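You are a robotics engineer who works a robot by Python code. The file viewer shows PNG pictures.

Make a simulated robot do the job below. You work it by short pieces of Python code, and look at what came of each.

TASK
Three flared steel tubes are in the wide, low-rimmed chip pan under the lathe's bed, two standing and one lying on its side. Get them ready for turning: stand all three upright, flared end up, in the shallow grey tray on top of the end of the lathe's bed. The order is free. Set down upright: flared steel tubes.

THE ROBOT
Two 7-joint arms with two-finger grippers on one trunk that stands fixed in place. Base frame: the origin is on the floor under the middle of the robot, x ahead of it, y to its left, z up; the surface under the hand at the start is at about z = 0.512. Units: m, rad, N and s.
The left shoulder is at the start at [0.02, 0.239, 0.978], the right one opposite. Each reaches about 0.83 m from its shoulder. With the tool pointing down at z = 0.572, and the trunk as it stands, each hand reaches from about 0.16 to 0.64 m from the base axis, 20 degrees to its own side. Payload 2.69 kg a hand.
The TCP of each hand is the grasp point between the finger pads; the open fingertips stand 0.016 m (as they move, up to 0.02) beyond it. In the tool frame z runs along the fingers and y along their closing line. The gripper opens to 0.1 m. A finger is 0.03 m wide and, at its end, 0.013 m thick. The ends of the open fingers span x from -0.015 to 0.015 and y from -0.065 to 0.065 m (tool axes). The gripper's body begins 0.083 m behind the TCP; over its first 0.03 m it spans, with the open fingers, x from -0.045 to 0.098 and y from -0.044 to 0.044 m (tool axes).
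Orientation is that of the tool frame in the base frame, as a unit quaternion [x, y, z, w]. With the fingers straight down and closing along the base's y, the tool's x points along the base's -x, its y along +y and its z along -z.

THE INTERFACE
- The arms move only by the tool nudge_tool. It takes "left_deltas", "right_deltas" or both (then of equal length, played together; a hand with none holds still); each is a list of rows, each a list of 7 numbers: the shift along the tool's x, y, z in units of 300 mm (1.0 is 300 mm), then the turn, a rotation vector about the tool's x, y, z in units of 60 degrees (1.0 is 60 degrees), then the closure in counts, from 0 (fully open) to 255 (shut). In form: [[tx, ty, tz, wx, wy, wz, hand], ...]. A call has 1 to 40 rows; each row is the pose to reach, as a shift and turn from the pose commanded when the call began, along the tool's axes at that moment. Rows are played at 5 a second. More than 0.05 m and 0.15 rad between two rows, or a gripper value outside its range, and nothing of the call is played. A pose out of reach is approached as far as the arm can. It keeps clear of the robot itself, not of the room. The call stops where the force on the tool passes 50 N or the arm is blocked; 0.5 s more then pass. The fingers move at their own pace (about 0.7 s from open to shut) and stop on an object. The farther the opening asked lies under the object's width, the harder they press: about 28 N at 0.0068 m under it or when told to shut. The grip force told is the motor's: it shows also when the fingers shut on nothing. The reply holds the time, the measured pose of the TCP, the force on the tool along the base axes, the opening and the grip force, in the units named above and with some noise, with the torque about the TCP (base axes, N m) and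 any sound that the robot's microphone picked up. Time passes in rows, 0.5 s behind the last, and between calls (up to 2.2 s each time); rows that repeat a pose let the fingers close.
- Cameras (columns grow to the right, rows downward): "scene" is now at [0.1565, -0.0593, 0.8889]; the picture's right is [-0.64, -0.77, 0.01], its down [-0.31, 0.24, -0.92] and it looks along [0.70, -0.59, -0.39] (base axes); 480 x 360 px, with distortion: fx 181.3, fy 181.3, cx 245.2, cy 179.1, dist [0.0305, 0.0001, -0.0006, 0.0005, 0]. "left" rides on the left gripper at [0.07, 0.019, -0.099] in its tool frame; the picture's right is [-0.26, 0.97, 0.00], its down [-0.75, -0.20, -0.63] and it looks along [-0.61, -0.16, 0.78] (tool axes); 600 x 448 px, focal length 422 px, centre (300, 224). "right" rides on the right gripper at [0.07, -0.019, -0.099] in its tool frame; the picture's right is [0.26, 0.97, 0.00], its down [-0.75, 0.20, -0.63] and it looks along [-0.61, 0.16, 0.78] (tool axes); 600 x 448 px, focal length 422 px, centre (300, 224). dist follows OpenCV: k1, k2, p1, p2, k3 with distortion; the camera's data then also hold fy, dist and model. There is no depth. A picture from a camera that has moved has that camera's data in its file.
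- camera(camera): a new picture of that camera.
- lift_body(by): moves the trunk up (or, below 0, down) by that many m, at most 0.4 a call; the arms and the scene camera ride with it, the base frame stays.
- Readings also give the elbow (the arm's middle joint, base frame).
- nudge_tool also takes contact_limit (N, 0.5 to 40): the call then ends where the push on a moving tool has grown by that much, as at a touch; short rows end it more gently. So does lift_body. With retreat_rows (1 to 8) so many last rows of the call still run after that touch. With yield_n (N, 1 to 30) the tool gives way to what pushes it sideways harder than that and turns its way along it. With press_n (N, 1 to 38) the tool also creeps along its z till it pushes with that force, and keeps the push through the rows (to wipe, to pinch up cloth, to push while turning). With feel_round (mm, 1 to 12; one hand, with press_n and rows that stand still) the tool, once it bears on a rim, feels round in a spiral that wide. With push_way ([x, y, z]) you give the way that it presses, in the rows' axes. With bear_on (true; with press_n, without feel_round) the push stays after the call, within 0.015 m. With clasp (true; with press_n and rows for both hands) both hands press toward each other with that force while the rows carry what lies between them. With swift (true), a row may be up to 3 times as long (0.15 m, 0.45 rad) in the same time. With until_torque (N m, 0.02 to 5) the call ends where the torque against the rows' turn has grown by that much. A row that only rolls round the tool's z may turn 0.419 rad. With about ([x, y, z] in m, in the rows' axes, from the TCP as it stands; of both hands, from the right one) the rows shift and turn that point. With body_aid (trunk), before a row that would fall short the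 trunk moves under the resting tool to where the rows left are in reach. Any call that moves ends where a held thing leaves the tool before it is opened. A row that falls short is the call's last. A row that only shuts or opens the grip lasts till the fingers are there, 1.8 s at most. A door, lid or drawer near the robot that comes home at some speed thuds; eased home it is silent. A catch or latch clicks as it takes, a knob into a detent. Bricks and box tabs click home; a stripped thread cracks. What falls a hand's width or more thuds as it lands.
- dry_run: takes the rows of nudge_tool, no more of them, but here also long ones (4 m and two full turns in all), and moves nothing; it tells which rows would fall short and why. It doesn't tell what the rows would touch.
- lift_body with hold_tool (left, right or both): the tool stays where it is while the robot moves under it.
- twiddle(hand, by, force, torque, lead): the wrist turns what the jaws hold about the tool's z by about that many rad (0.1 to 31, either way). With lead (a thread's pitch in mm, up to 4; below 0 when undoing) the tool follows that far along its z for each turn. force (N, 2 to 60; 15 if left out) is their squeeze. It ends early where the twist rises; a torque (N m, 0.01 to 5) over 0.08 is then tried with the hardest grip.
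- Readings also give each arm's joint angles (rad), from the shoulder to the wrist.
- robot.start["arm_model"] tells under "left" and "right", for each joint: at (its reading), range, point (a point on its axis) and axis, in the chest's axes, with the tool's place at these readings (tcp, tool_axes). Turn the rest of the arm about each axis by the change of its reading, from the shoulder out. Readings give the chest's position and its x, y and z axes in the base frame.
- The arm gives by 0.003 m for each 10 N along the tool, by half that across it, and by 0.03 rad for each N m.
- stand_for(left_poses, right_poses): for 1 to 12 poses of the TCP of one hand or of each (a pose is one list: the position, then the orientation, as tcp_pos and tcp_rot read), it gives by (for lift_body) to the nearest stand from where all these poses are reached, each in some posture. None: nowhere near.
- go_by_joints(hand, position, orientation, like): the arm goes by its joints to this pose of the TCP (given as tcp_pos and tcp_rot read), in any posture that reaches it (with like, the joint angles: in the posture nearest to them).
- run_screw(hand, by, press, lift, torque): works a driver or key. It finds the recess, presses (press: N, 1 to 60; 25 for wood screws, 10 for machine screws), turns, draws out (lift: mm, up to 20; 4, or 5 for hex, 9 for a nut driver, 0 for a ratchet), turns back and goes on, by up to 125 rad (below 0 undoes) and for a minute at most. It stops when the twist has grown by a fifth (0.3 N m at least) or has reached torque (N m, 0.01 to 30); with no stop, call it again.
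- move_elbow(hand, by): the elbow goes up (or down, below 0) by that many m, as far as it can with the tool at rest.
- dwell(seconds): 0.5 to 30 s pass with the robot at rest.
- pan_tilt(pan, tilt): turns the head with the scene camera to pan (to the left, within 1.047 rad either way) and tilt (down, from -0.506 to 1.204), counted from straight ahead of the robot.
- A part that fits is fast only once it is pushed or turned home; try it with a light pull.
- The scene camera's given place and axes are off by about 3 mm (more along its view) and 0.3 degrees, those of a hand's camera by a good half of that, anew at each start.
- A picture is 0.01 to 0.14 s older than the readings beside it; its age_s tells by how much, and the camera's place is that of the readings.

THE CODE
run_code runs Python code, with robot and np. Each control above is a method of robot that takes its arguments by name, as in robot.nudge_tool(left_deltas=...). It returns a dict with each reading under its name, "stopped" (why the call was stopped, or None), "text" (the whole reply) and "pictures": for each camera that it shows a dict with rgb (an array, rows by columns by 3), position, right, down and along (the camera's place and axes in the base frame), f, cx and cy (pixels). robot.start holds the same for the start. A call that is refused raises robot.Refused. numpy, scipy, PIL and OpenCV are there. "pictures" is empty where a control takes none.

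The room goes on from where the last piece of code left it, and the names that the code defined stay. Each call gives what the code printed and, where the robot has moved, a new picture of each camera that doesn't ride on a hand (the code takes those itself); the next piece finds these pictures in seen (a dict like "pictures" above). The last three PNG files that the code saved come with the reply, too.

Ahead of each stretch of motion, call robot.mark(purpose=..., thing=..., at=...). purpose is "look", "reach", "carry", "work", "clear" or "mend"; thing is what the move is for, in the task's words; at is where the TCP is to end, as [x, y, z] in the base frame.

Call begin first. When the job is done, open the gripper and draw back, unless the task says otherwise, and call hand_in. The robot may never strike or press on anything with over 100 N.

Request:
begin()

```text
The code runs in /workdir/runs/start0.
clock: 0.0
left_tcp_pos: [0.4275, -0.0663, 1.1118]
left_tcp_rot: [-0.001, 1.0, 0.001, 0.0]
left_force: [0.3, 0.2, 0.0]
left_ft_torque: [0.0, 0.0, -0.03]
left_gripper_width: 0.1
left_finger_force: 0.0
left_joint angles: [2.297, -0.192, 1.592, 0.712, 2.15, 1.997, -2.101]
left_elbow: [0.253, 0.1477, 1.186]
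right_tcp_pos: [0.3105, -0.3581, 1.0512]
right_tcp_rot: [0.0, 1.0, 0.0, -0.004]
right_force: [-0.6, 0.3, 0.4]
right_ft_torque: [0.02, -0.01, -0.01]
right_gripper_width: 0.0997
right_finger_force: 0.0
right_joint angles: [3.0, -0.368, -0.782, 1.899, 0.372, -1.412, -0.845]
right_elbow: [0.0829, -0.1422, 1.2805]
trunk travel left (down, up): [-0.205, 0.485]
chest position: [0.0178, -0.0002, 0.9781]
chest axes: [[0.9999, 0.0002, -0.0172], [-0.0002, 1.0, 0.0], [0.0172, 0.0, 0.9999]]
head pan, tilt: [-0.695, 0.393]
at 0 s; pictures: scene
```

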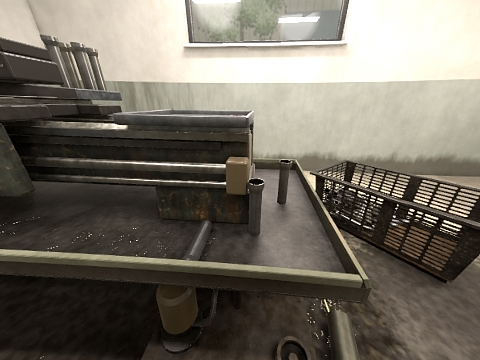

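```python
import numpy as np, cv2
from PIL import Image
print(robot.start.keys())
print(robot.start['text'] if 'text' in robot.start else '')
print(robot.start['arm_model'])
P={}
for c in ['scene','left','right']:
    r=robot.camera(camera=c)
    p=r['pictures'][c]; P[c]=p
    print(c,{k:v for k,v in p.items() if k!='rgb'})
    im=Image.fromarray(p['rgb'])
    s=3 if c=='scene' else 2
    im.resize((im.width*s,im.height*s),Image.LANCZOS).save(f'{c}0.png')
```

```text
dict_keys(['stopped', 'text', 'clock', 'left_tcp_pos', 'left_tcp_rot', 'left_force', 'left_ft_torque', 'left_gripper_width', 'left_finger_force', 'left_joint angles', 'left_elbow', 'right_tcp_pos', 'right_tcp_rot', 'right_force', 'right_ft_torque', 'right_gripper_width', 'right_finger_force', 'right_joint angles', 'right_elbow', 'trunk travel left (down, up)', 'chest position', 'chest axes', 'head pan, tilt', 'pictures', 'arm_model'])
clock: 0.0
left_tcp_pos: [0.4275, -0.0663, 1.1118]
left_tcp_rot: [-0.001, 1.0, 0.001, 0.0]
left_force: [0.3, 0.2, 0.0]
left_ft_torque: [0.0, 0.0, -0.03]
left_gripper_width: 0.1
left_finger_force: 0.0
left_joint angles: [2.297, -0.192, 1.592, 0.712, 2.15, 1.997, -2.101]
left_elbow: [0.253, 0.1477, 1.186]
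right_tcp_pos: [0.3105, -0.3581, 1.0512]
right_tcp_rot: [0.0, 1.0, 0.0, -0.004]
right_force: [-0.6, 0.3, 0.4]
right_ft_torque: [0.02, -0.01, -0.01]
right_gripper_width: 0.0997
right_finger_force: 0.0
right_joint angles: [3.0, -0.368, -0.782, 1.899, 0.372, -1.412, -0.845]
right_elbow: [0.0829, -0.1422, 1.2805]
trunk travel left (down, up): [-0.205, 0.485]
chest position: [0.0178, -0.0002, 0.9781]
chest axes: [[0.9999, 0.0002, -0.0172], [-0.0002, 1.0, 0.0], [0.0172, 0.0, 0.9999]]
head pan, tilt: [-0.695, 0.393]
{'left': {'at': [2.29616, -0.19164, 1.59104, 0.71244, 2.1499, 1.99701, -2.10085], 'range': [[-1.15192, 2.96706], [-0.40143, 2.56563], [-2.56563, 2.56563], [0.03491, 2.51327], [-2.86234, 2.86234], [-2.00713, 2.00713], [-3.00197, 3.00197]], 'point': [[0.0032, 0.1698, 0.0005], [0.0032, 0.2389, 0.0005], [0.0731, 0.2204, 0.0646], [0.2318, 0.1484, 0.2111], [0.2918, 0.0919, 0.2672], [0.3822, -0.0671, 0.3538], [0.3841, -0.0671, 0.2988]], 'axis': [[0.0, -1.0, 0.0], [-0.6761, 0.0, 0.7368], [-0.7233, 0.1905, -0.6638], [0.6732, -0.0199, -0.7392], [-0.4467, 0.7858, -0.4279], [0.8617, 0.5065, 0.0307], [-0.0346, -0.0017, 0.9994]], 'slides': [False, False, False, False, False, False, False], 'tcp': [0.3892, -0.0668, 0.1489], 'tool_axes': [[-0.9994, -0.001, -0.0346], [-0.0011, 1.0, 0.0016], [0.0346, 0.0017, -0.9994]]}, 'right': {'at': [3.0004, -0.36844, -0.78173, 1.89839, 0.37176, -1.41162, -0.84474], 'range': [[-1.15192, 2.96706], [-0.40143, 2.56563], [-2.56563, 2.56563], [0.03491, 2.51327], [-2.86234, 2.86234], [-2.00713, 2.00713], [-3.00197, 3.00197]], 'point': [[0.0032, -0.1697, 0.0005], [0.0032, -0.2388, 0.0005], [0.0143, -0.2039, 0.09], [0.0621, -0.1421, 0.3038], [0.1351, -0.2085, 0.3177], [0.2686, -0.3579, 0.2888], [0.27, -0.3578, 0.2339]], 'axis': [[0.0, -1.0, 0.0], [0.9923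, 0.0, -0.1237], [0.1154, 0.3602, 0.9257], [0.6675, 0.6621, -0.3408], [0.6594, -0.7382, -0.1426], [-0.7475, -0.6639, -0.02], [0.0256, 0.0013, -0.9997]], 'slides': [False, False, False, False, False, False, False], 'tcp': [0.2738, -0.3577, 0.0839], 'tool_axes': [[-0.9997, 0.0001, -0.0256], [0.0, 1.0, 0.0013], [0.0256, 0.0013, -0.9997]]}}
scene {'position': array([ 0.1565, -0.0593,  0.8889]), 'right': array([-0.6402, -0.7681,  0.011 ]), 'down': array([-0.3096,  0.2449, -0.9188]), 'along': array([ 0.7031, -0.5916, -0.3946]), 'f': 181.3, 'cx': 245.2, 'cy': 179.1, 'fy': 181.3, 'dist': array([ 0.0305,  0.0001, -0.0006,  0.0005,  0.    ]), 'model': 'radial', 'age_s': 0.027}
left {'position': array([ 0.3588, -0.0491,  1.2112]), 'right': array([2.564e-01, 9.666e-01, 4.000e-04]), 'down': array([ 0.752 , -0.1998,  0.6282]), 'along': array([ 0.6072, -0.1608, -0.778 ]), 'f': 421.9, 'cx': 300.0, 'cy': 224.0, 'age_s': 0.029}
right {'position': array([ 0.2418, -0.3761,  1.1516]), 'right': array([-0.2587,  0.9659,  0.006 ]), 'down': array([0.757 , 0.1989, 0.6223]), 'along': array([ 0.5999,  0.1655, -0.7827]), 'f': 421.9, 'cx': 300.0, 'cy': 224.0, 'age_s': 0.038}
at 0 s; pictures: scene0.png, left0.png, right0.png
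```

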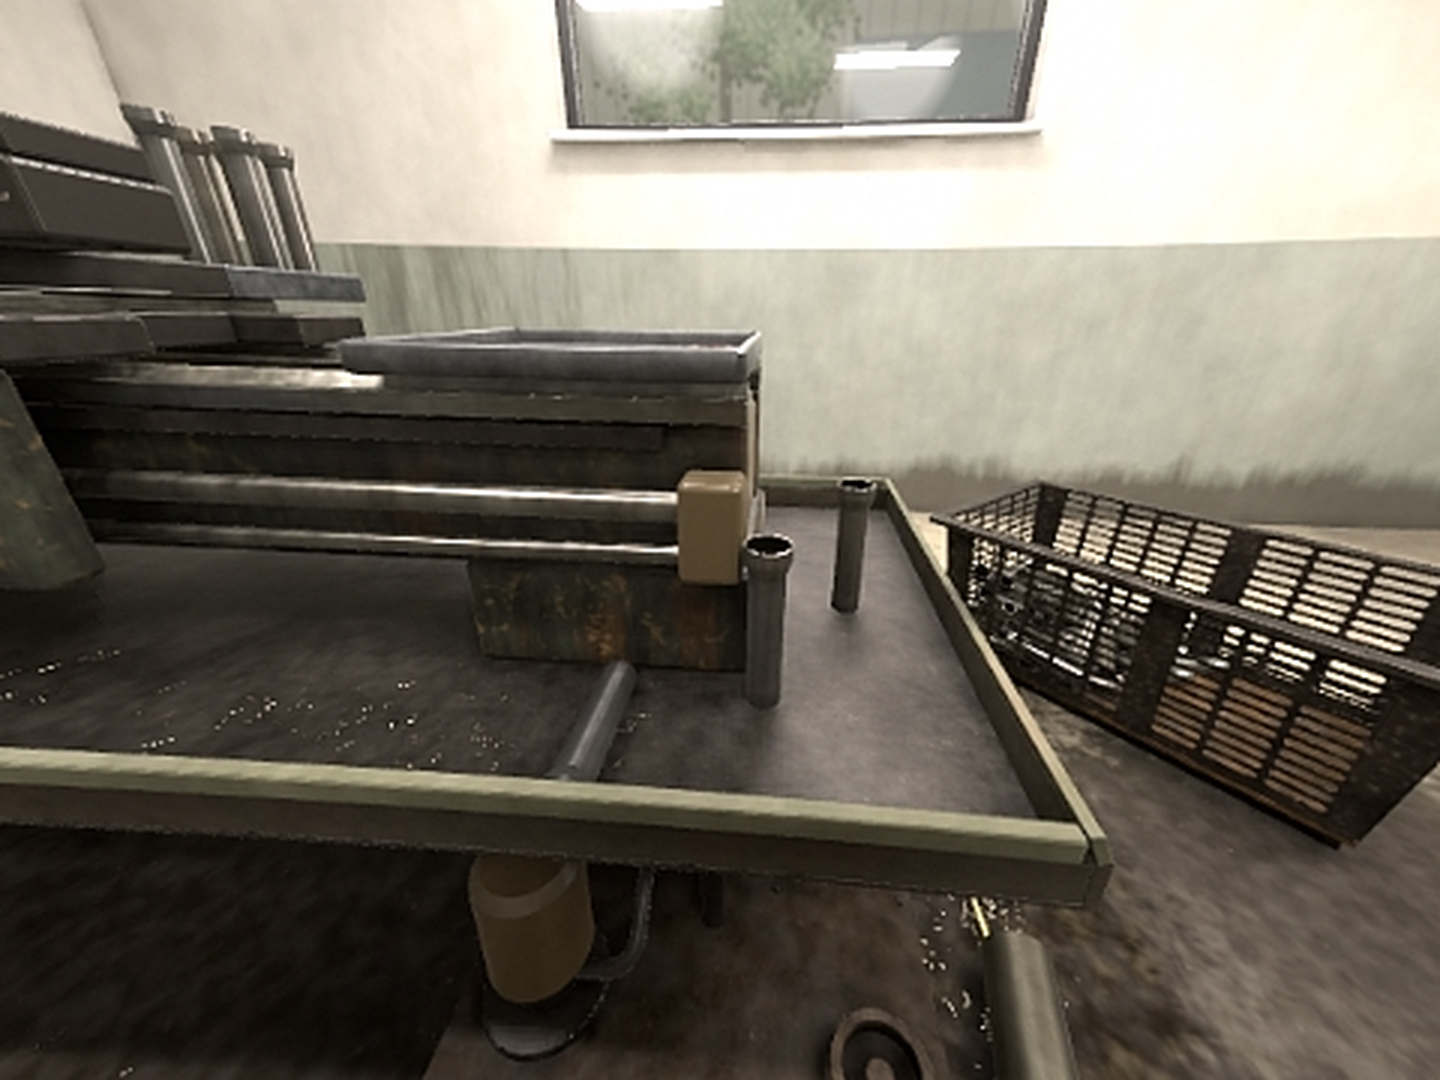

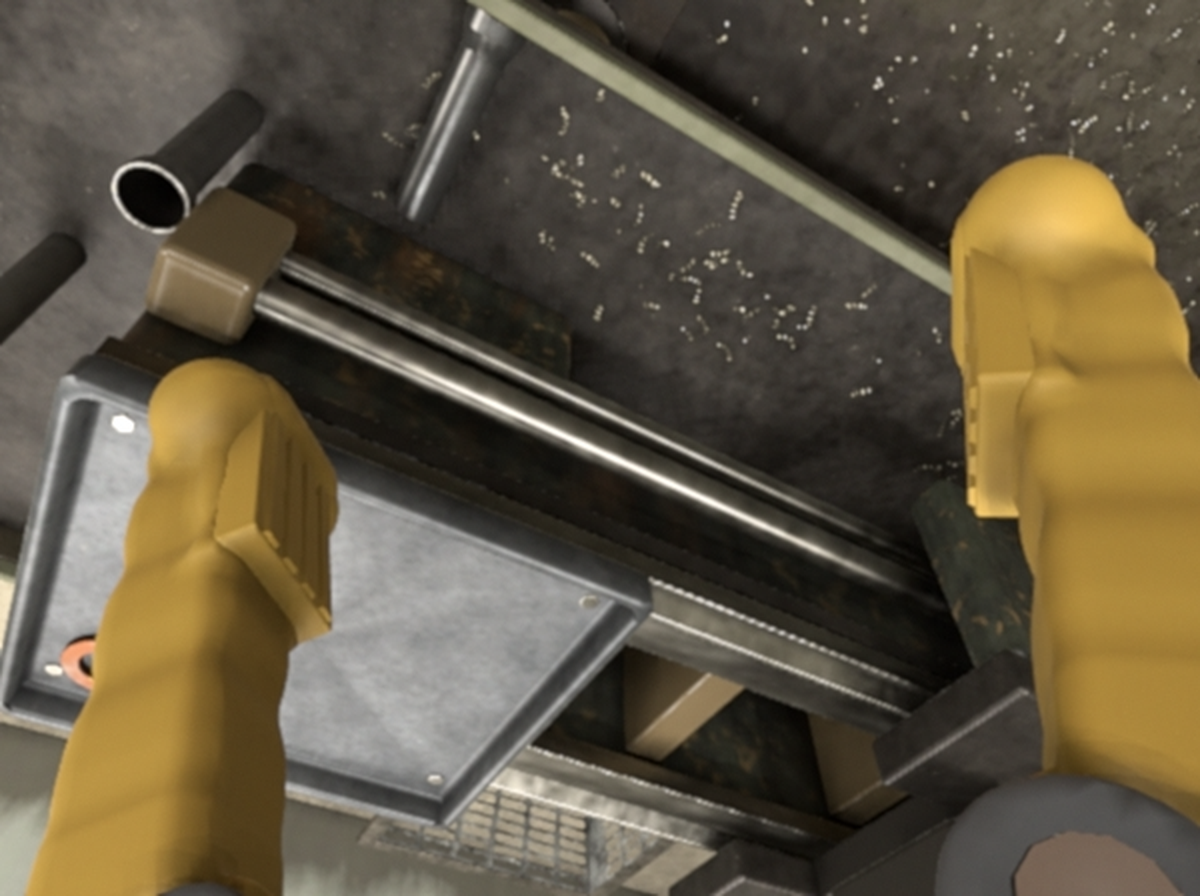

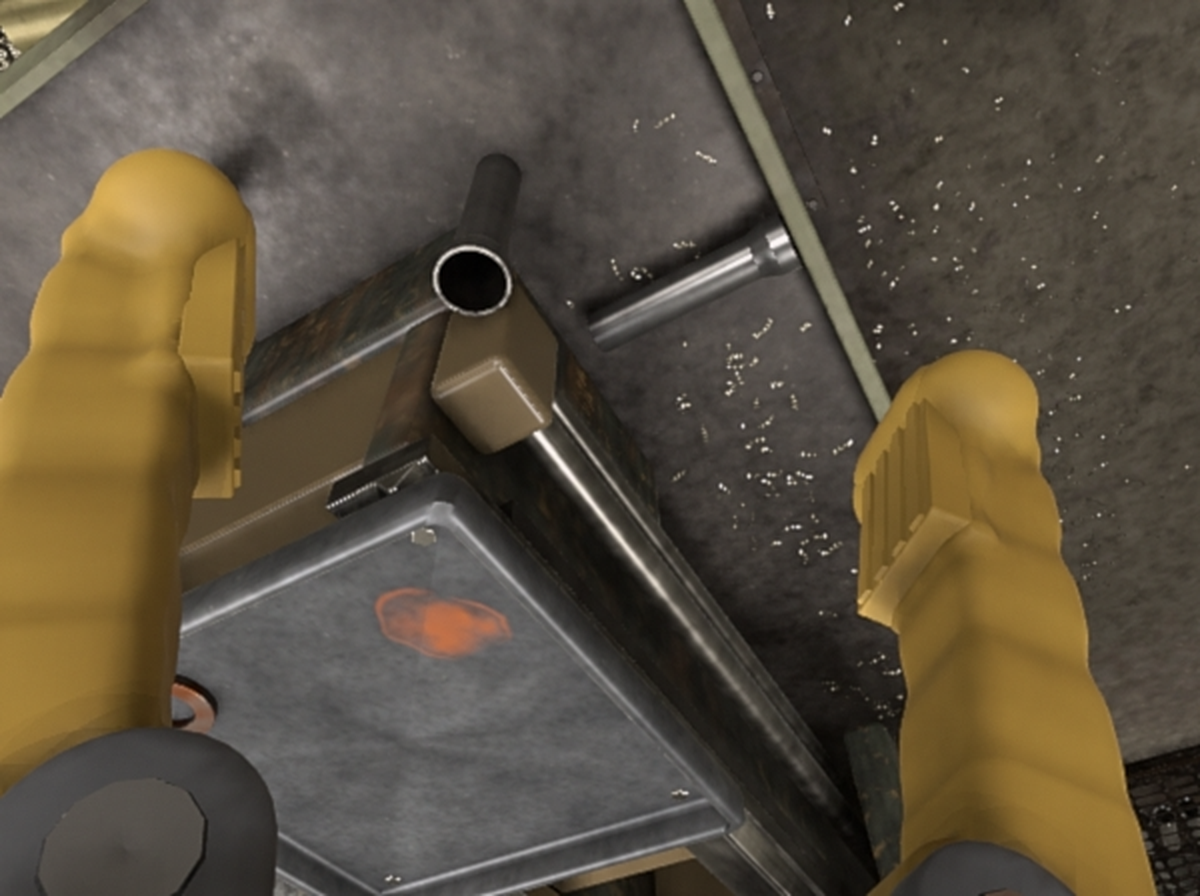

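```python
from scipy.spatial.transform import Rotation as Rot
np.set_printoptions(precision=4,suppress=True)
def ray(p,u,v):
    if 'dist' in p and p['dist'] is not None:
        K=np.array([[p['f'],0,p['cx']],[0,p.get('fy',p['f']),p['cy']],[0,0,1]])
        x,y=cv2.undistortPoints(np.array([[[u,v]]],float),K,np.array(p['dist'],float))[0,0]
    else:
        x=(u-p['cx'])/p['f'];y=(v-p['cy'])/p['f']
    d=x*np.array(p['right'])+y*np.array(p['down'])+np.array(p['along'])
    return np.array(p['position']),d/np.linalg.norm(d)
def proj(p,X):
    X=np.atleast_2d(X)-np.array(p['position'])
    z=X@p['along'];x=X@p['right']/z;y=X@p['down']/z
    if 'dist' in p and p['dist'] is not None:
        k1,k2,p1,p2,k3=p['dist'];r2=x*x+y*y;s=1+k1*r2+k2*r2*r2+k3*r2**3
        x,y=x*s+2*p1*x*y+p2*(r2+2*x*x),y*s+p1*(r2+2*y*y)+2*p2*x*y
    return np.stack([p['cx']+p['f']*x,p['cy']+p.get('fy',p['f'])*y],-1)
def tri(obs):
    A=np.zeros((3,3));b=np.zeros(3);R=[]
    for p,u,v in obs:
        o,d=ray(p,u,v);M=np.eye(3)-np.outer(d,d);A+=M;b+=M@o;R.append((o,d))
    X=np.linalg.solve(A,b)
    return X,[round(float(np.linalg.norm(np.cross(X-o,d))),4) for o,d in R]
def onz(p,u,v,z):
    o,d=ray(p,u,v);return o+d*(z-o[2])/d[2]
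def crop(p,box,s,name,gamma=1.0,grid=True):
    from PIL import ImageDraw
    a=(255*(p['rgb']/255.)**gamma).astype(np.uint8)
    im=Image.fromarray(a).crop(box); im=im.resize((im.width*s,im.height*s),Image.BICUBIC)
    if grid:
        d=ImageDraw.Draw(im)
        for x in range((box[0]//10+1)*10,box[2],10):
            d.line([((x-box[0]+.5)*s,0),((x-box[0]+.5)*s,8)],fill=(255,255,0))
            if x%20==0:d.text(((x-box[0]+.5)*s+2,8),str(x),fill=(255,255,0))
        for y in range((box[1]//10+1)*10,box[3],10):
            d.line([(0,(y-box[1]+.5)*s),(8,(y-box[1]+.5)*s)],fill=(255,255,0))
            if y%20==0:d.text((9,(y-box[1]+.5)*s-4),str(y),fill=(255,255,0))
    im.save(name)
S,L,R_=P['scene'],P['left'],P['right']
def s3(u,v):return (S,u/3-.33,v/3-.33)
def l2(u,v):return (L,u/2-.25,v/2-.25)
def r2(u,v):return (R_,u/2-.25,v/2-.25)
print('A top',tri([s3(769,546),l2(151,195),r2(472,280)]))
print('A bot',tri([s3(763,700),l2(240,112),r2(497,175)]))
print('B bot',tri([s3(845,606),l2(62,255)]))
print('tray FR',tri([s3(745,352),l2(70,385),r2(440,503)]))
print('tray FL',tri([s3(343,342),l2(645,605),r2(738,820)]))
print('tray BL',tri([s3(517,328),l2(443,815)]))
print('tray BR',tri([s3(757,332),l2(8,703)]))
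print('lying end',tri([s3(622,672),l2(413,215),r2(597,335)]))
print('lying flare start',tri([l2(487,40),r2(762,258)]))
crop(S,(160,140,320,280),8,'a.png',0.7)
crop(R_,(200,60,420,240),6,'b.png',0.7)
crop(L,(0,0,280,200),5,'c.png',0.7)
```

```text
A top (array([ 0.4948, -0.3865,  0.6801]), [0.0019, 0.0018, 0.0008])
A bot (array([ 0.4969, -0.3882,  0.4986]), [0.0026, 0.0032, 0.001])
B bot (array([ 0.5692, -0.6114,  0.4994]), [0.0025, 0.0025])
tray FR (array([ 0.5273, -0.3781,  0.8504]), [0.0009, 0.0015, 0.002])
tray FL (array([ 0.7758, -0.1279,  0.8491]), [0.0043, 0.0017, 0.0028])
tray BL (array([ 0.9874, -0.3517,  0.8527]), [0.001, 0.001])
tray BR (array([ 0.7565, -0.5964,  0.8531]), [0.0, 0.0])
lying end (array([ 0.6054, -0.2788,  0.5224]), [0.0013, 0.0021, 0.0011])
lying flare start (array([ 0.4918, -0.1714,  0.5366]), [0.0031, 0.0031])
at 0 s; pictures: a.png, b.png, c.png
```

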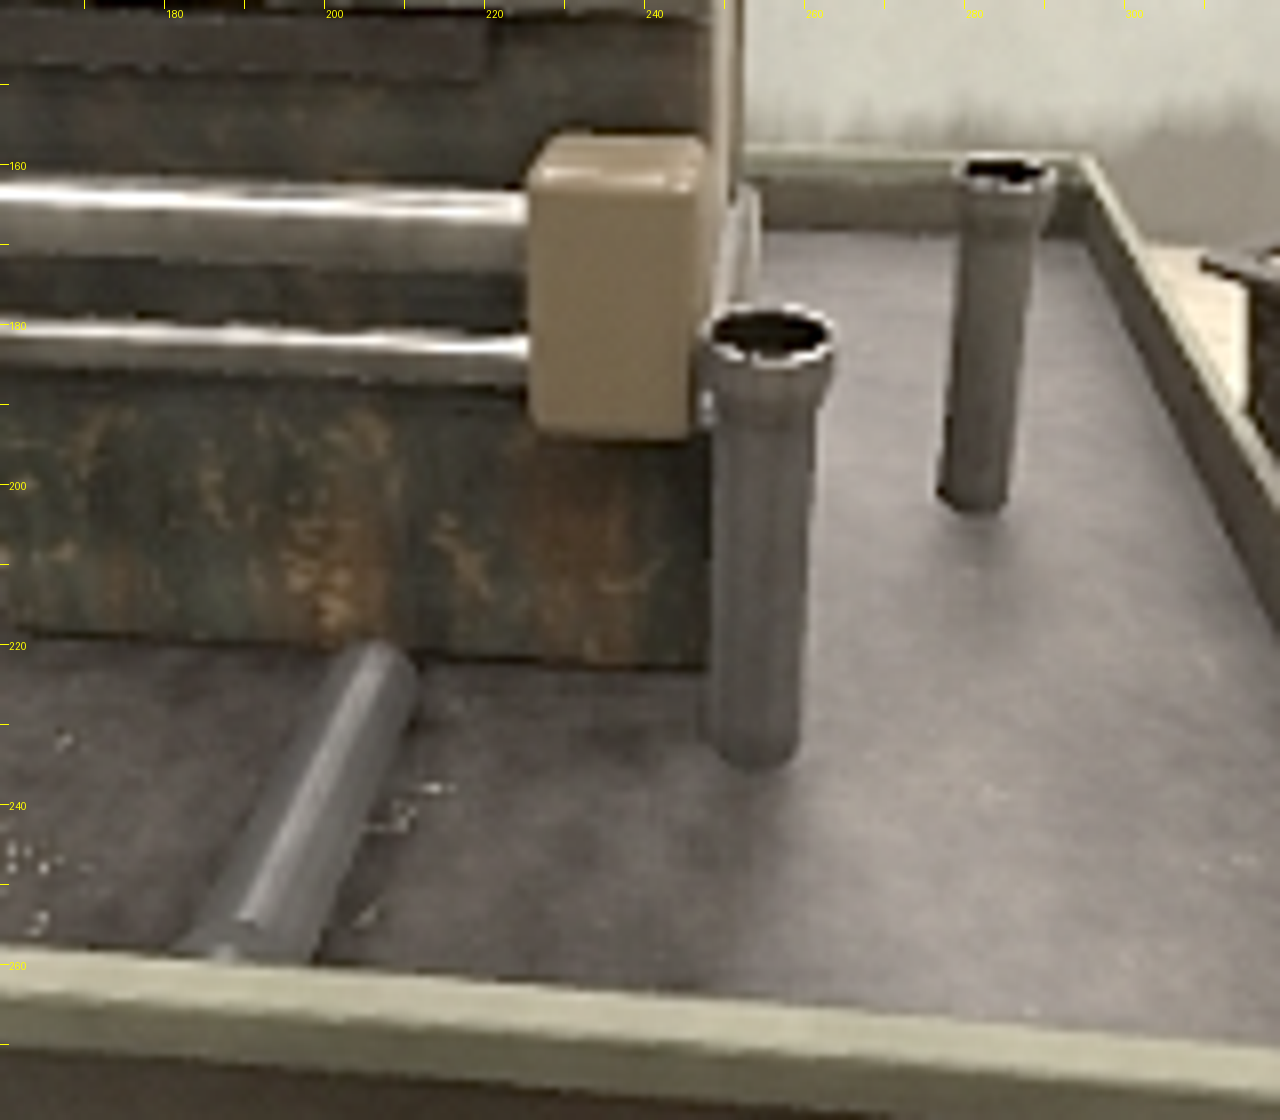

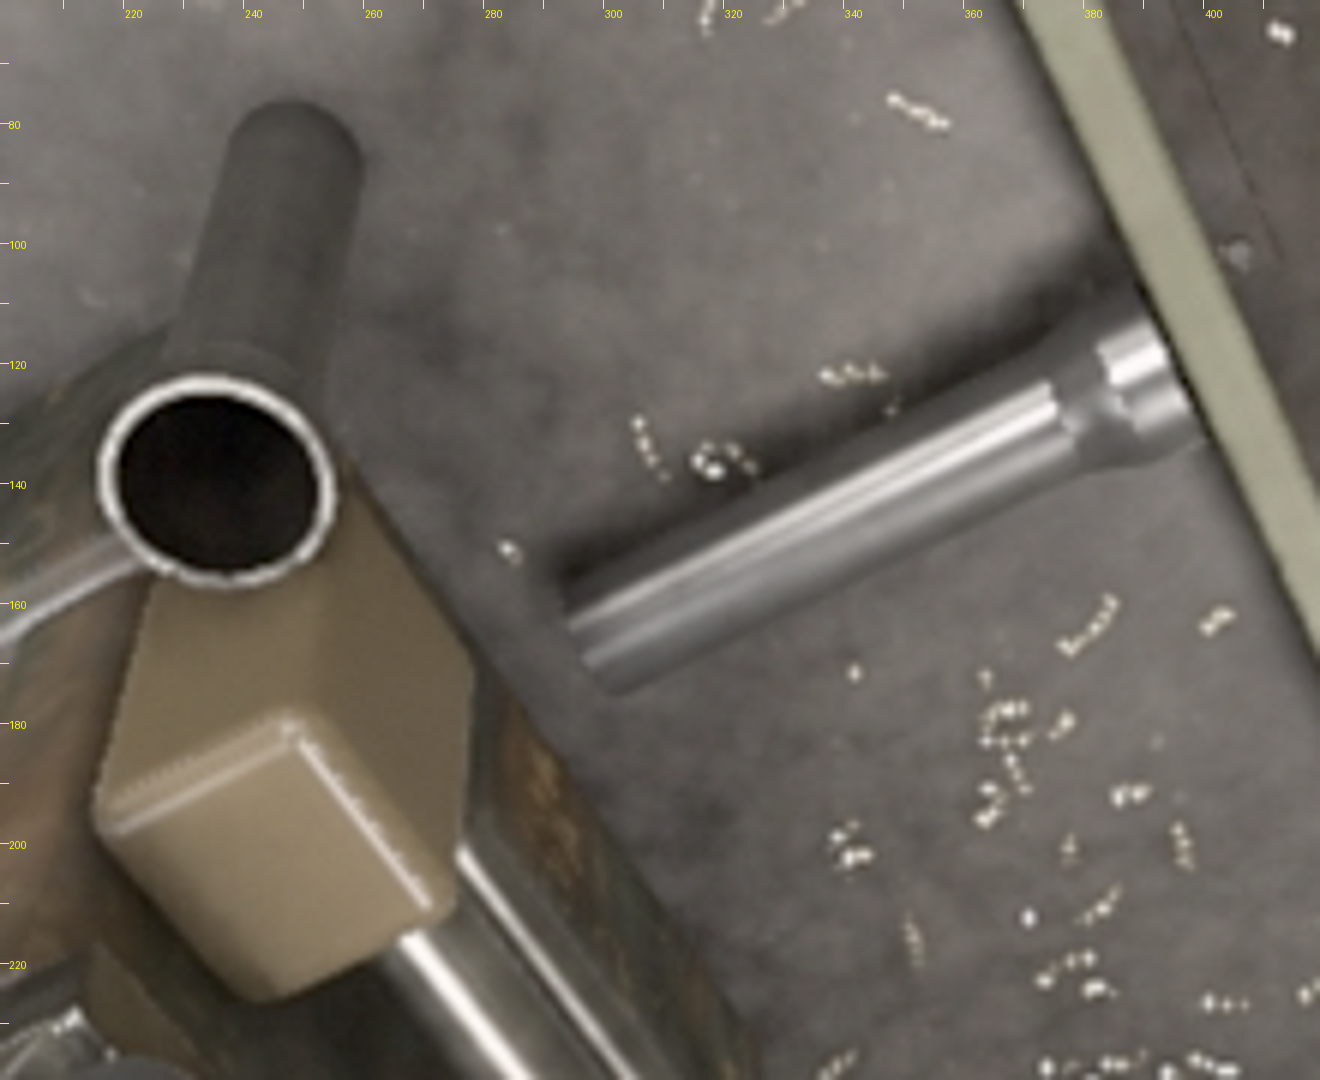

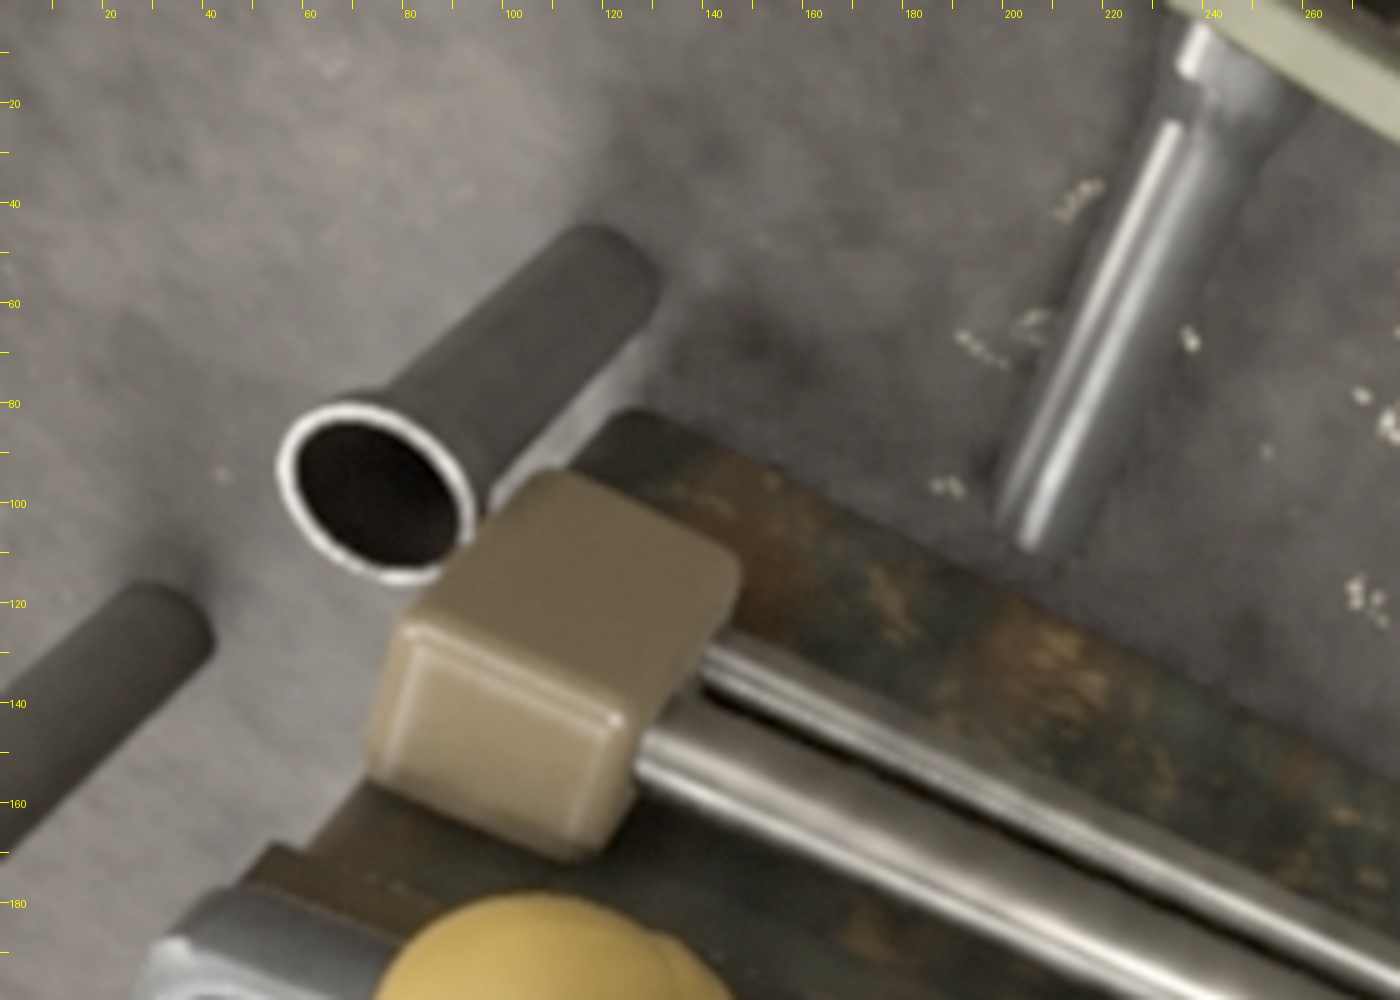

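```python
crop(S,(0,20,270,230),5,'a.png',0.6)
crop(R_,(80,200,440,448),4,'b.png',0.7)
crop(L,(0,150,360,448),4,'c.png',0.7)
```

```text
at 0 s; pictures: a.png, b.png, c.png
```

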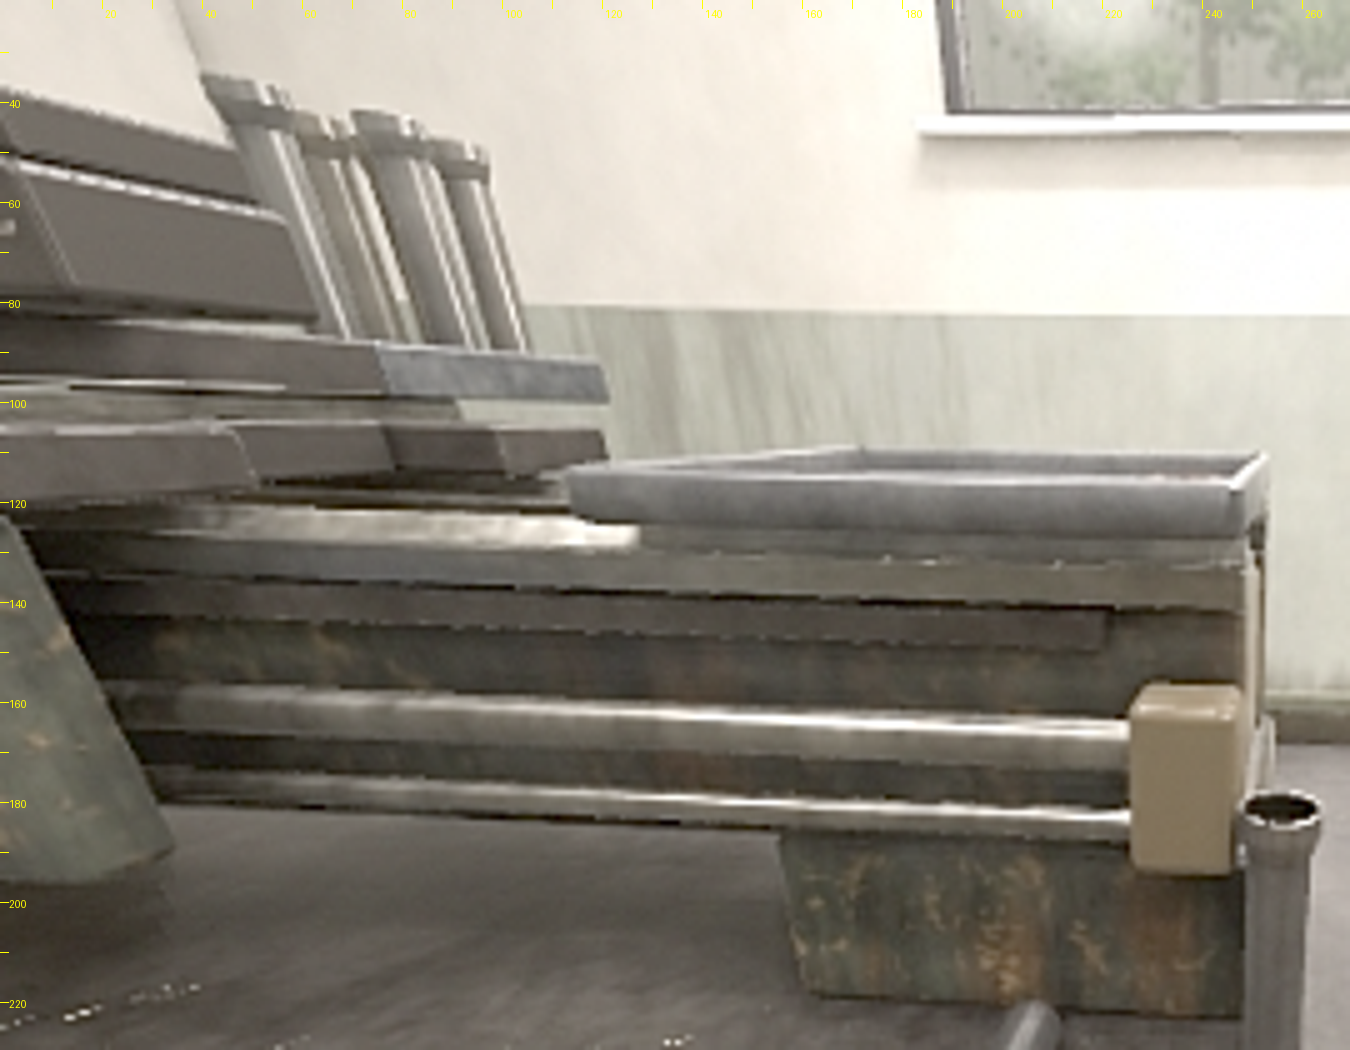

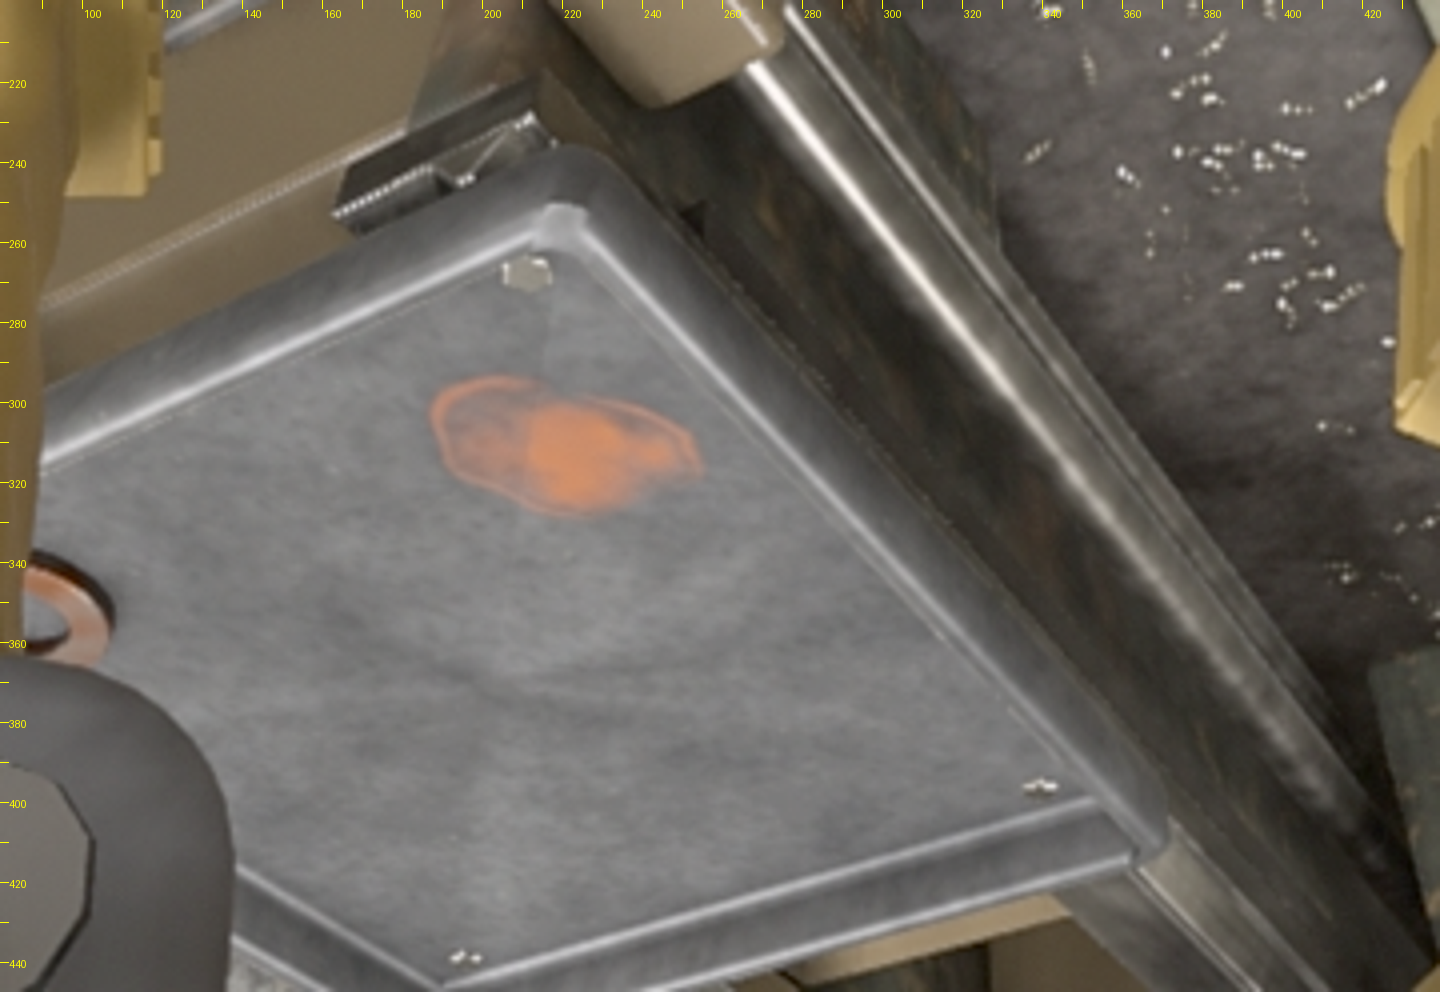

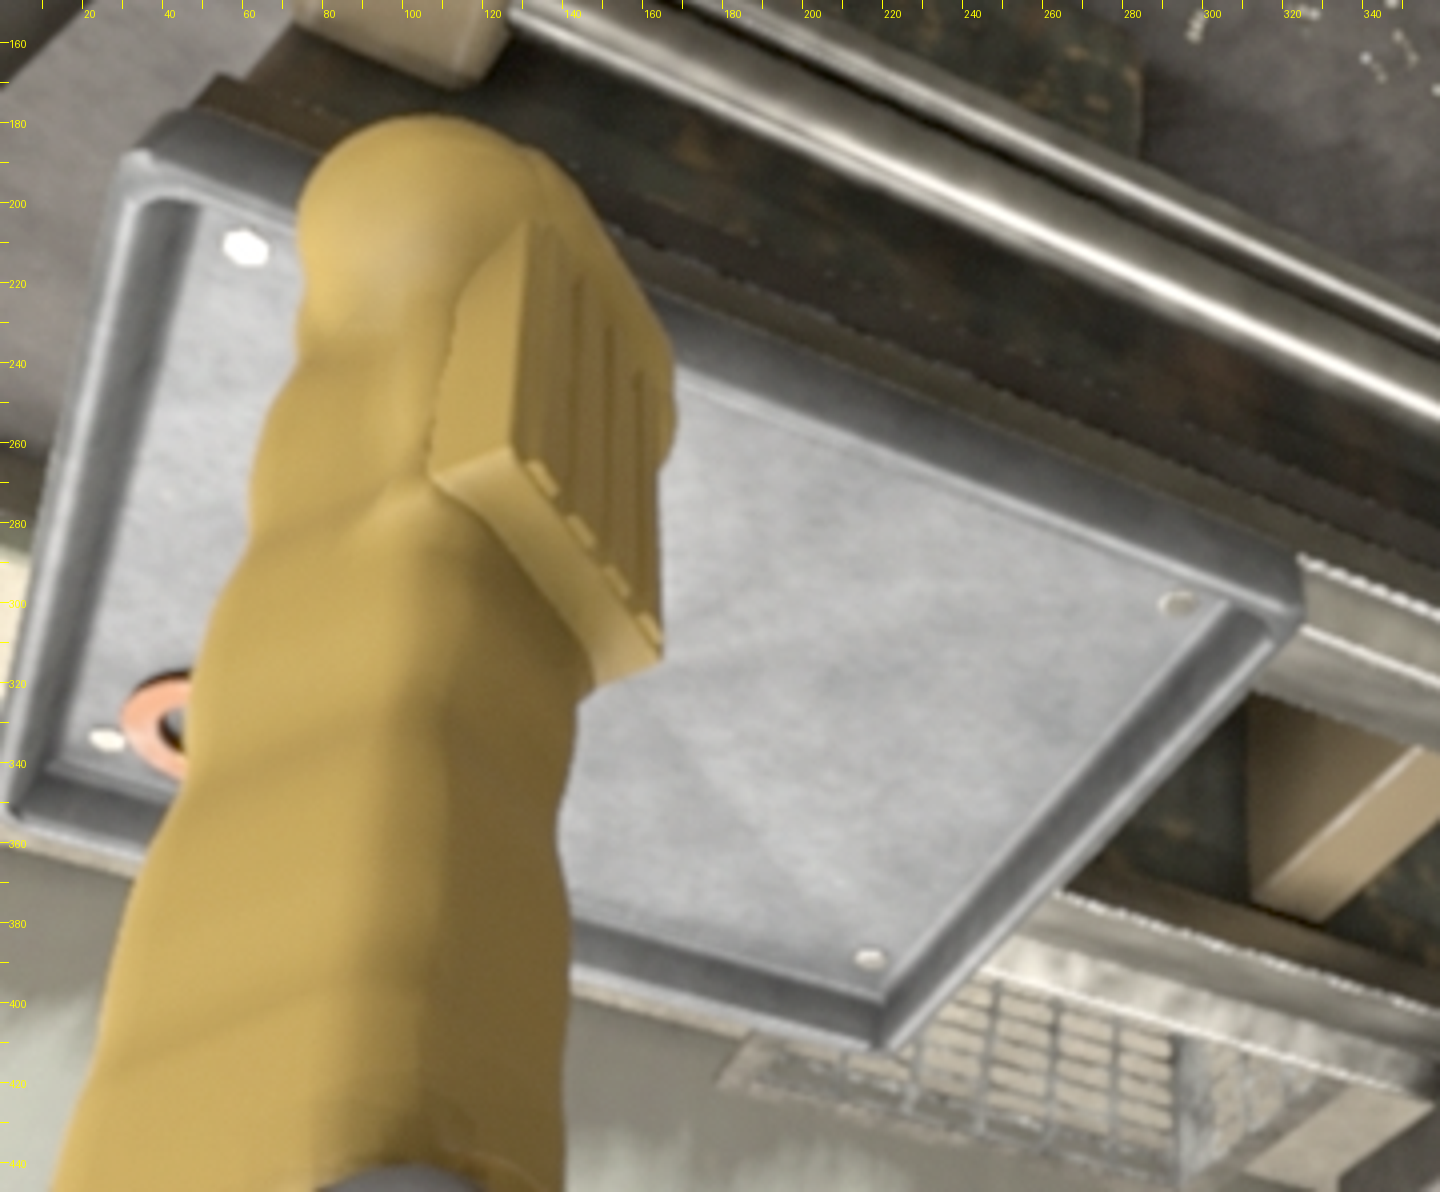

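```python
T={}
T['boltFR']=tri([(L,60.5,211),(R_,211,267.5)])
T['boltFL']=tri([(L,293.5,300.5),(R_,339,396)])
T['boltBL']=tri([(L,217,389),(R_,196,438.5)])
T['rimFR']=tri([(L,35,190),(R_,220,253),(S,247,117)])
T['rimFL']=tri([(L,322,304),(R_,366,413),(S,113.5,113.5)])
T['rimBL']=tri([(L,220,410),(S,171,109)])
T['rimBR']=tri([(L,1,353),(S,252,110.5)])
T['blk top FR']=tri([(L,82,125),(R_,248,181),(S,245,162)])
T['blk top FL']=tri([(L,123,143),(R_,271,211),(S,227,161)])
T['blk bot FR']=tri([(L,110,94),(S,245,193.5)])
T['blk bot FL']=tri([(L,147,112),(R_,278,171),(S,226,193)])
T['foot FR']=tri([(L,125,81),(S,249,224)])
T['foot FL']=tri([(L,285,168),(R_,327,244),(S,160.5,218.5)])
T['chip1']=tri([(L,189,97),(R_,284,151)])
T['chip2']=tri([(L,237.5,67.5),(R_,342,171.5)])
for k,v in T.items():print(k,v)
d=T['boltFL'][0]-T['boltFR'][0];print(np.degrees(np.arctan2(d[1],d[0])))
d=T['boltBL'][0]-T['boltFL'][0];print(np.degrees(np.arctan2(d[1],d[0])))
d=T['rimFL'][0]-T['rimFR'][0];print(np.degrees(np.arctan2(d[1],d[0])))
d=T['foot FL'][0]-T['foot FR'][0];print(np.degrees(np.arctan2(d[1],d[0])))
crop(S,(200,140,400,320),6,'a.png',0.7)
```

```text
boltFR (array([ 0.5676, -0.384 ,  0.8315]), [0.0, 0.0])
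boltFL (array([ 0.7838, -0.1707,  0.8287]), [0.0008, 0.0008])
boltBL (array([ 0.9688, -0.3566,  0.8283]), [0.001, 0.001])
rimFR (array([ 0.5272, -0.3766,  0.8506]), [0.0007, 0.0013, 0.0016])
rimFL (array([ 0.7817, -0.1288,  0.8492]), [0.0032, 0.0032, 0.0055])
rimBL (array([ 0.9941, -0.3532,  0.8532]), [0.0041, 0.0041])
rimBR (array([ 0.7596, -0.6012,  0.8529]), [0.0016, 0.0016])
blk top FR (array([ 0.513 , -0.3618,  0.738 ]), [0.0019, 0.0015, 0.0031])
blk top FL (array([ 0.5475, -0.3265,  0.7388]), [0.0019, 0.0017, 0.0027])
blk bot FR (array([ 0.5109, -0.3591,  0.645 ]), [0.0015, 0.0015])
blk bot FL (array([ 0.549, -0.322,  0.643]), [0.0028, 0.0012, 0.0038])
foot FR (array([ 0.5347, -0.3991,  0.5053]), [0.0019, 0.0019])
foot FL (array([ 0.7657, -0.1797,  0.5063]), [0.0073, 0.0075, 0.0069])
chip1 (array([ 0.5873, -0.3076,  0.5077]), [0.0006, 0.0006])
chip2 (array([ 0.561 , -0.2062,  0.5536]), [0.0145, 0.0145])
44.60756582605834
-45.13305904814363
44.233790497455225
43.512027546669586
at 0 s; pictures: a.png
```

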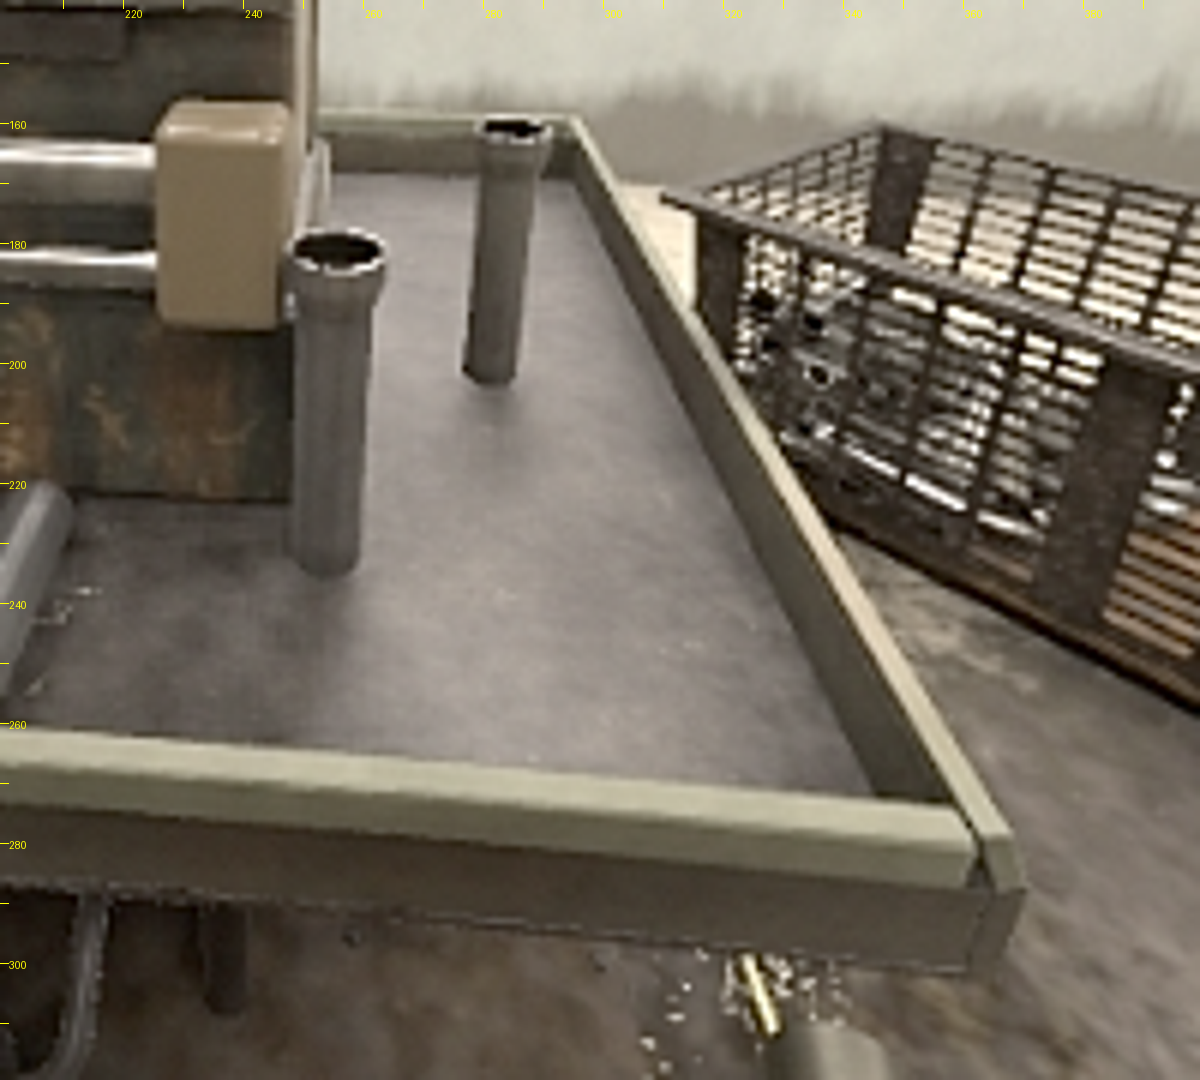

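```python
th=np.radians(44.6)
U=np.array([np.cos(th),np.sin(th),0]);W=np.array([np.sin(th),-np.cos(th),0]);Z=np.array([0,0,1.])
def lf(X):X=np.array(X);return np.array([X@U,X@W,X[2]])
def bf(u,w,z):return u*U+w*W+z*Z
for k,v in T.items():print(k,lf(v[0]))
# rim inner top edge: rays in (w,z)
def wz(p,u,v):
    o,d=ray(p,u,v);return lf(o),lf(d)
def fit2(obs,ax):
    A=[];b=[]
    for p,u,v in obs:
        o,d=wz(p,u,v);n=np.array([d[2],-d[ax]]);n/=np.linalg.norm(n);A.append(n);b.append(n@o[[ax,2]])
    A=np.array(A);b=np.array(b);x=np.linalg.lstsq(A,b,rcond=None)[0];return x,A@x-b
print('front rim inner top',fit2([(S,200,261),(S,340,272.3),(S,160,258),(R_,369,60),(R_,419.5,168),(L,234,1),(L,280,28),(L,472,146)],1))
print('front rim outer',fit2([(S,200,270),(S,340,285),(R_,383,60),(R_,419.5,138),(L,280,14),(L,472,130)],1))
for z in (0.55,0.56,0.57):
    print(z,'rim corner',lf(onz(S,360,277,z)),lf(onz(S,295,159,z)),lf(onz(R_,0,57,z)),lf(onz(R_,70,0,z)))
print('floor right',lf(onz(S,345,272,.509)),lf(onz(S,294,169,.509)))
from scipy.optimize import least_squares
def ring(p,c0,rad):
    g=p['rgb'].astype(float).mean(2);pts=[]
    from scipy.ndimage import map_coordinates
    for a in np.linspace(0,2*np.pi,48,endpoint=False):
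        rr=np.linspace(rad[0],rad[1],80);x=c0[0]+rr*np.cos(a);y=c0[1]+rr*np.sin(a)
        v=map_coordinates(g,[y,x],order=3);i=v.argmax();pts.append((x[i],y[i]))
    return np.array(pts)
rl=ring(L,(75,98),(10,24));rr=ring(R_,(235.5,139.5),(10,24))
def res(x):
    out=[]
    for p,pts in((L,rl),(R_,rr)):
        for u,v in pts:
            q=onz(p,u,v,x[2]);out.append(np.hypot(q[0]-x[0],q[1]-x[1])-x[3])
    return out
f=least_squares(res,[.495,-.386,.68,.022],loss='soft_l1',f_scale=.001);print(f.x,lf(f.x[:3]),np.std(f.fun))
print('A scene', onz(S,255.7,181.3,f.x[2]))
for z in (.675,.68,.685):print('B top',onz(S,285,161,z),lf(onz(S,285,161,z)))
print('B bot',onz(S,281,201,.508),onz(L,30,128,.508))
```

```text
boltFR [0.1345 0.6719 0.8315]
boltFL [0.4382 0.6719 0.8287]
boltBL [0.4394 0.9342 0.8283]
rimFR [0.111  0.6383 0.8506]
rimFL [0.4661 0.6406 0.8492]
rimBL [0.4599 0.9495 0.8532]
rimBR [0.1187 0.9615 0.8529]
blk top FR [0.1112 0.6179 0.738 ]
blk top FL [0.1606 0.6169 0.7388]
blk bot FR [0.1116 0.6144 0.645 ]
blk bot FL [0.1648 0.6147 0.643 ]
foot FR [0.1005 0.6596 0.5053]
foot FL [0.4191 0.6656 0.5063]
chip1 [0.2022 0.6314 0.5077]
chip2 [0.2547 0.5407 0.5536]
front rim inner top (array([0.4414, 0.5625]), array([-0.0008,  0.0027, -0.0012,  0.0017, -0.0002,  0.0009, -0.0008,
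       -0.0023]))
front rim outer (array([0.4238, 0.5534]), array([ 0.0013, -0.0006,  0.0026, -0.0009,  0.0025, -0.0047]))
0.55 rim corner [-0.1464  0.4497  0.55  ] [-0.1427  1.3027  0.55  ] [-0.1365  0.8843  0.55  ] [-0.1384  0.7449  0.55  ]
0.56 rim corner [-0.14    0.4409  0.56  ] [-0.1364  1.2688  0.56  ] [-0.1357  0.8769  0.56  ] [-0.1376  0.7398  0.56  ]
0.57 rim corner [-0.1336  0.4321  0.57  ] [-0.1302  1.2348  0.57  ] [-0.135   0.8694  0.57  ] [-0.1369  0.7347  0.57  ]
floor right [-0.1432  0.4955  0.509 ] [-0.1301  1.2259  0.509 ]
[ 0.4945 -0.3869  0.6833  0.0225] [0.0804 0.6228 0.6833] 0.000253126205542784
A scene [ 0.4926 -0.3806  0.6833]
B top [ 0.5788 -0.6172  0.675 ] [-0.0212  0.8459  0.675 ]
B top [ 0.569  -0.6041  0.68  ] [-0.0191  0.8297  0.68  ]
B top [ 0.5591 -0.5911  0.685 ] [-0.0169  0.8135  0.685 ]
B bot [ 0.5649 -0.5993  0.508 ] [ 0.5664 -0.6093  0.508 ]
at 0 s; pictures: none, as the robot has not moved
```

```python
from PIL import ImageDraw
prof=[(0,.0185),(.138,.0185),(.150,.024),(.172,.024)]
def tube_draw(d,p,b,a,box,s,prof=prof,col=(0,255,0)):
    a=a/np.linalg.norm(a);e1=np.cross(a,b-np.array(p['position']));e1/=np.linalg.norm(e1);e2=np.cross(a,e1)
    f=lambda X:[tuple(q) for q in (proj(p,X)-np.array(box[:2])+.5)*s]
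    for sg in(1,-1):d.line(f(np.array([b+h*a+sg*r*e1 for h,r in prof])),fill=col)
    t=np.linspace(0,2*np.pi,40)[:,None]
    for h,r in (prof[0],prof[-1]):d.line(f(b+h*a+r*(np.cos(t)*e1+np.sin(t)*e2)),fill=col)
def overlay(p,box,s,tubes,name,gamma=.7):
    crop(p,box,s,name,gamma);im=Image.open(name);d=ImageDraw.Draw(im)
    for b,a in tubes:tube_draw(d,p,np.array(b),np.array(a),box,s)
    im.save(name)
# lying tube silhouette points
for nm,p,pts in (('R',R_,[(302,175),(380,139),(374,117.5),(292,156)]),('L',L,[(198,104),(230,22),(251,31),(216,113)])):
    print(nm,[lf(onz(p,u,v,.531)) for u,v in pts])
tA=(bf(.0804,.6228,.511),Z);tB=(np.array([.567,-.606,.511]),Z)
tC=(bf(.233,.621,.5295),bf(0.0,-1,.037))
overlay(S,(160,140,320,280),8,[tA,tB,tC],'a.png')
overlay(R_,(200,60,420,240),6,[tA,tB,tC],'b.png')
overlay(L,(0,0,280,200),5,[tA,tB,tC],'c.png')
```

```text
R [array([0.247 , 0.6219, 0.531 ]), array([0.2504, 0.4786, 0.531 ]), array([0.2113, 0.4723, 0.531 ]), array([0.2065, 0.6182, 0.531 ])]
L [array([0.2202, 0.6232, 0.531 ]), array([0.213 , 0.4787, 0.531 ]), array([0.2457, 0.4741, 0.531 ]), array([0.2527, 0.6227, 0.531 ])]
at 0 s; pictures: a.png, b.png, c.png
```

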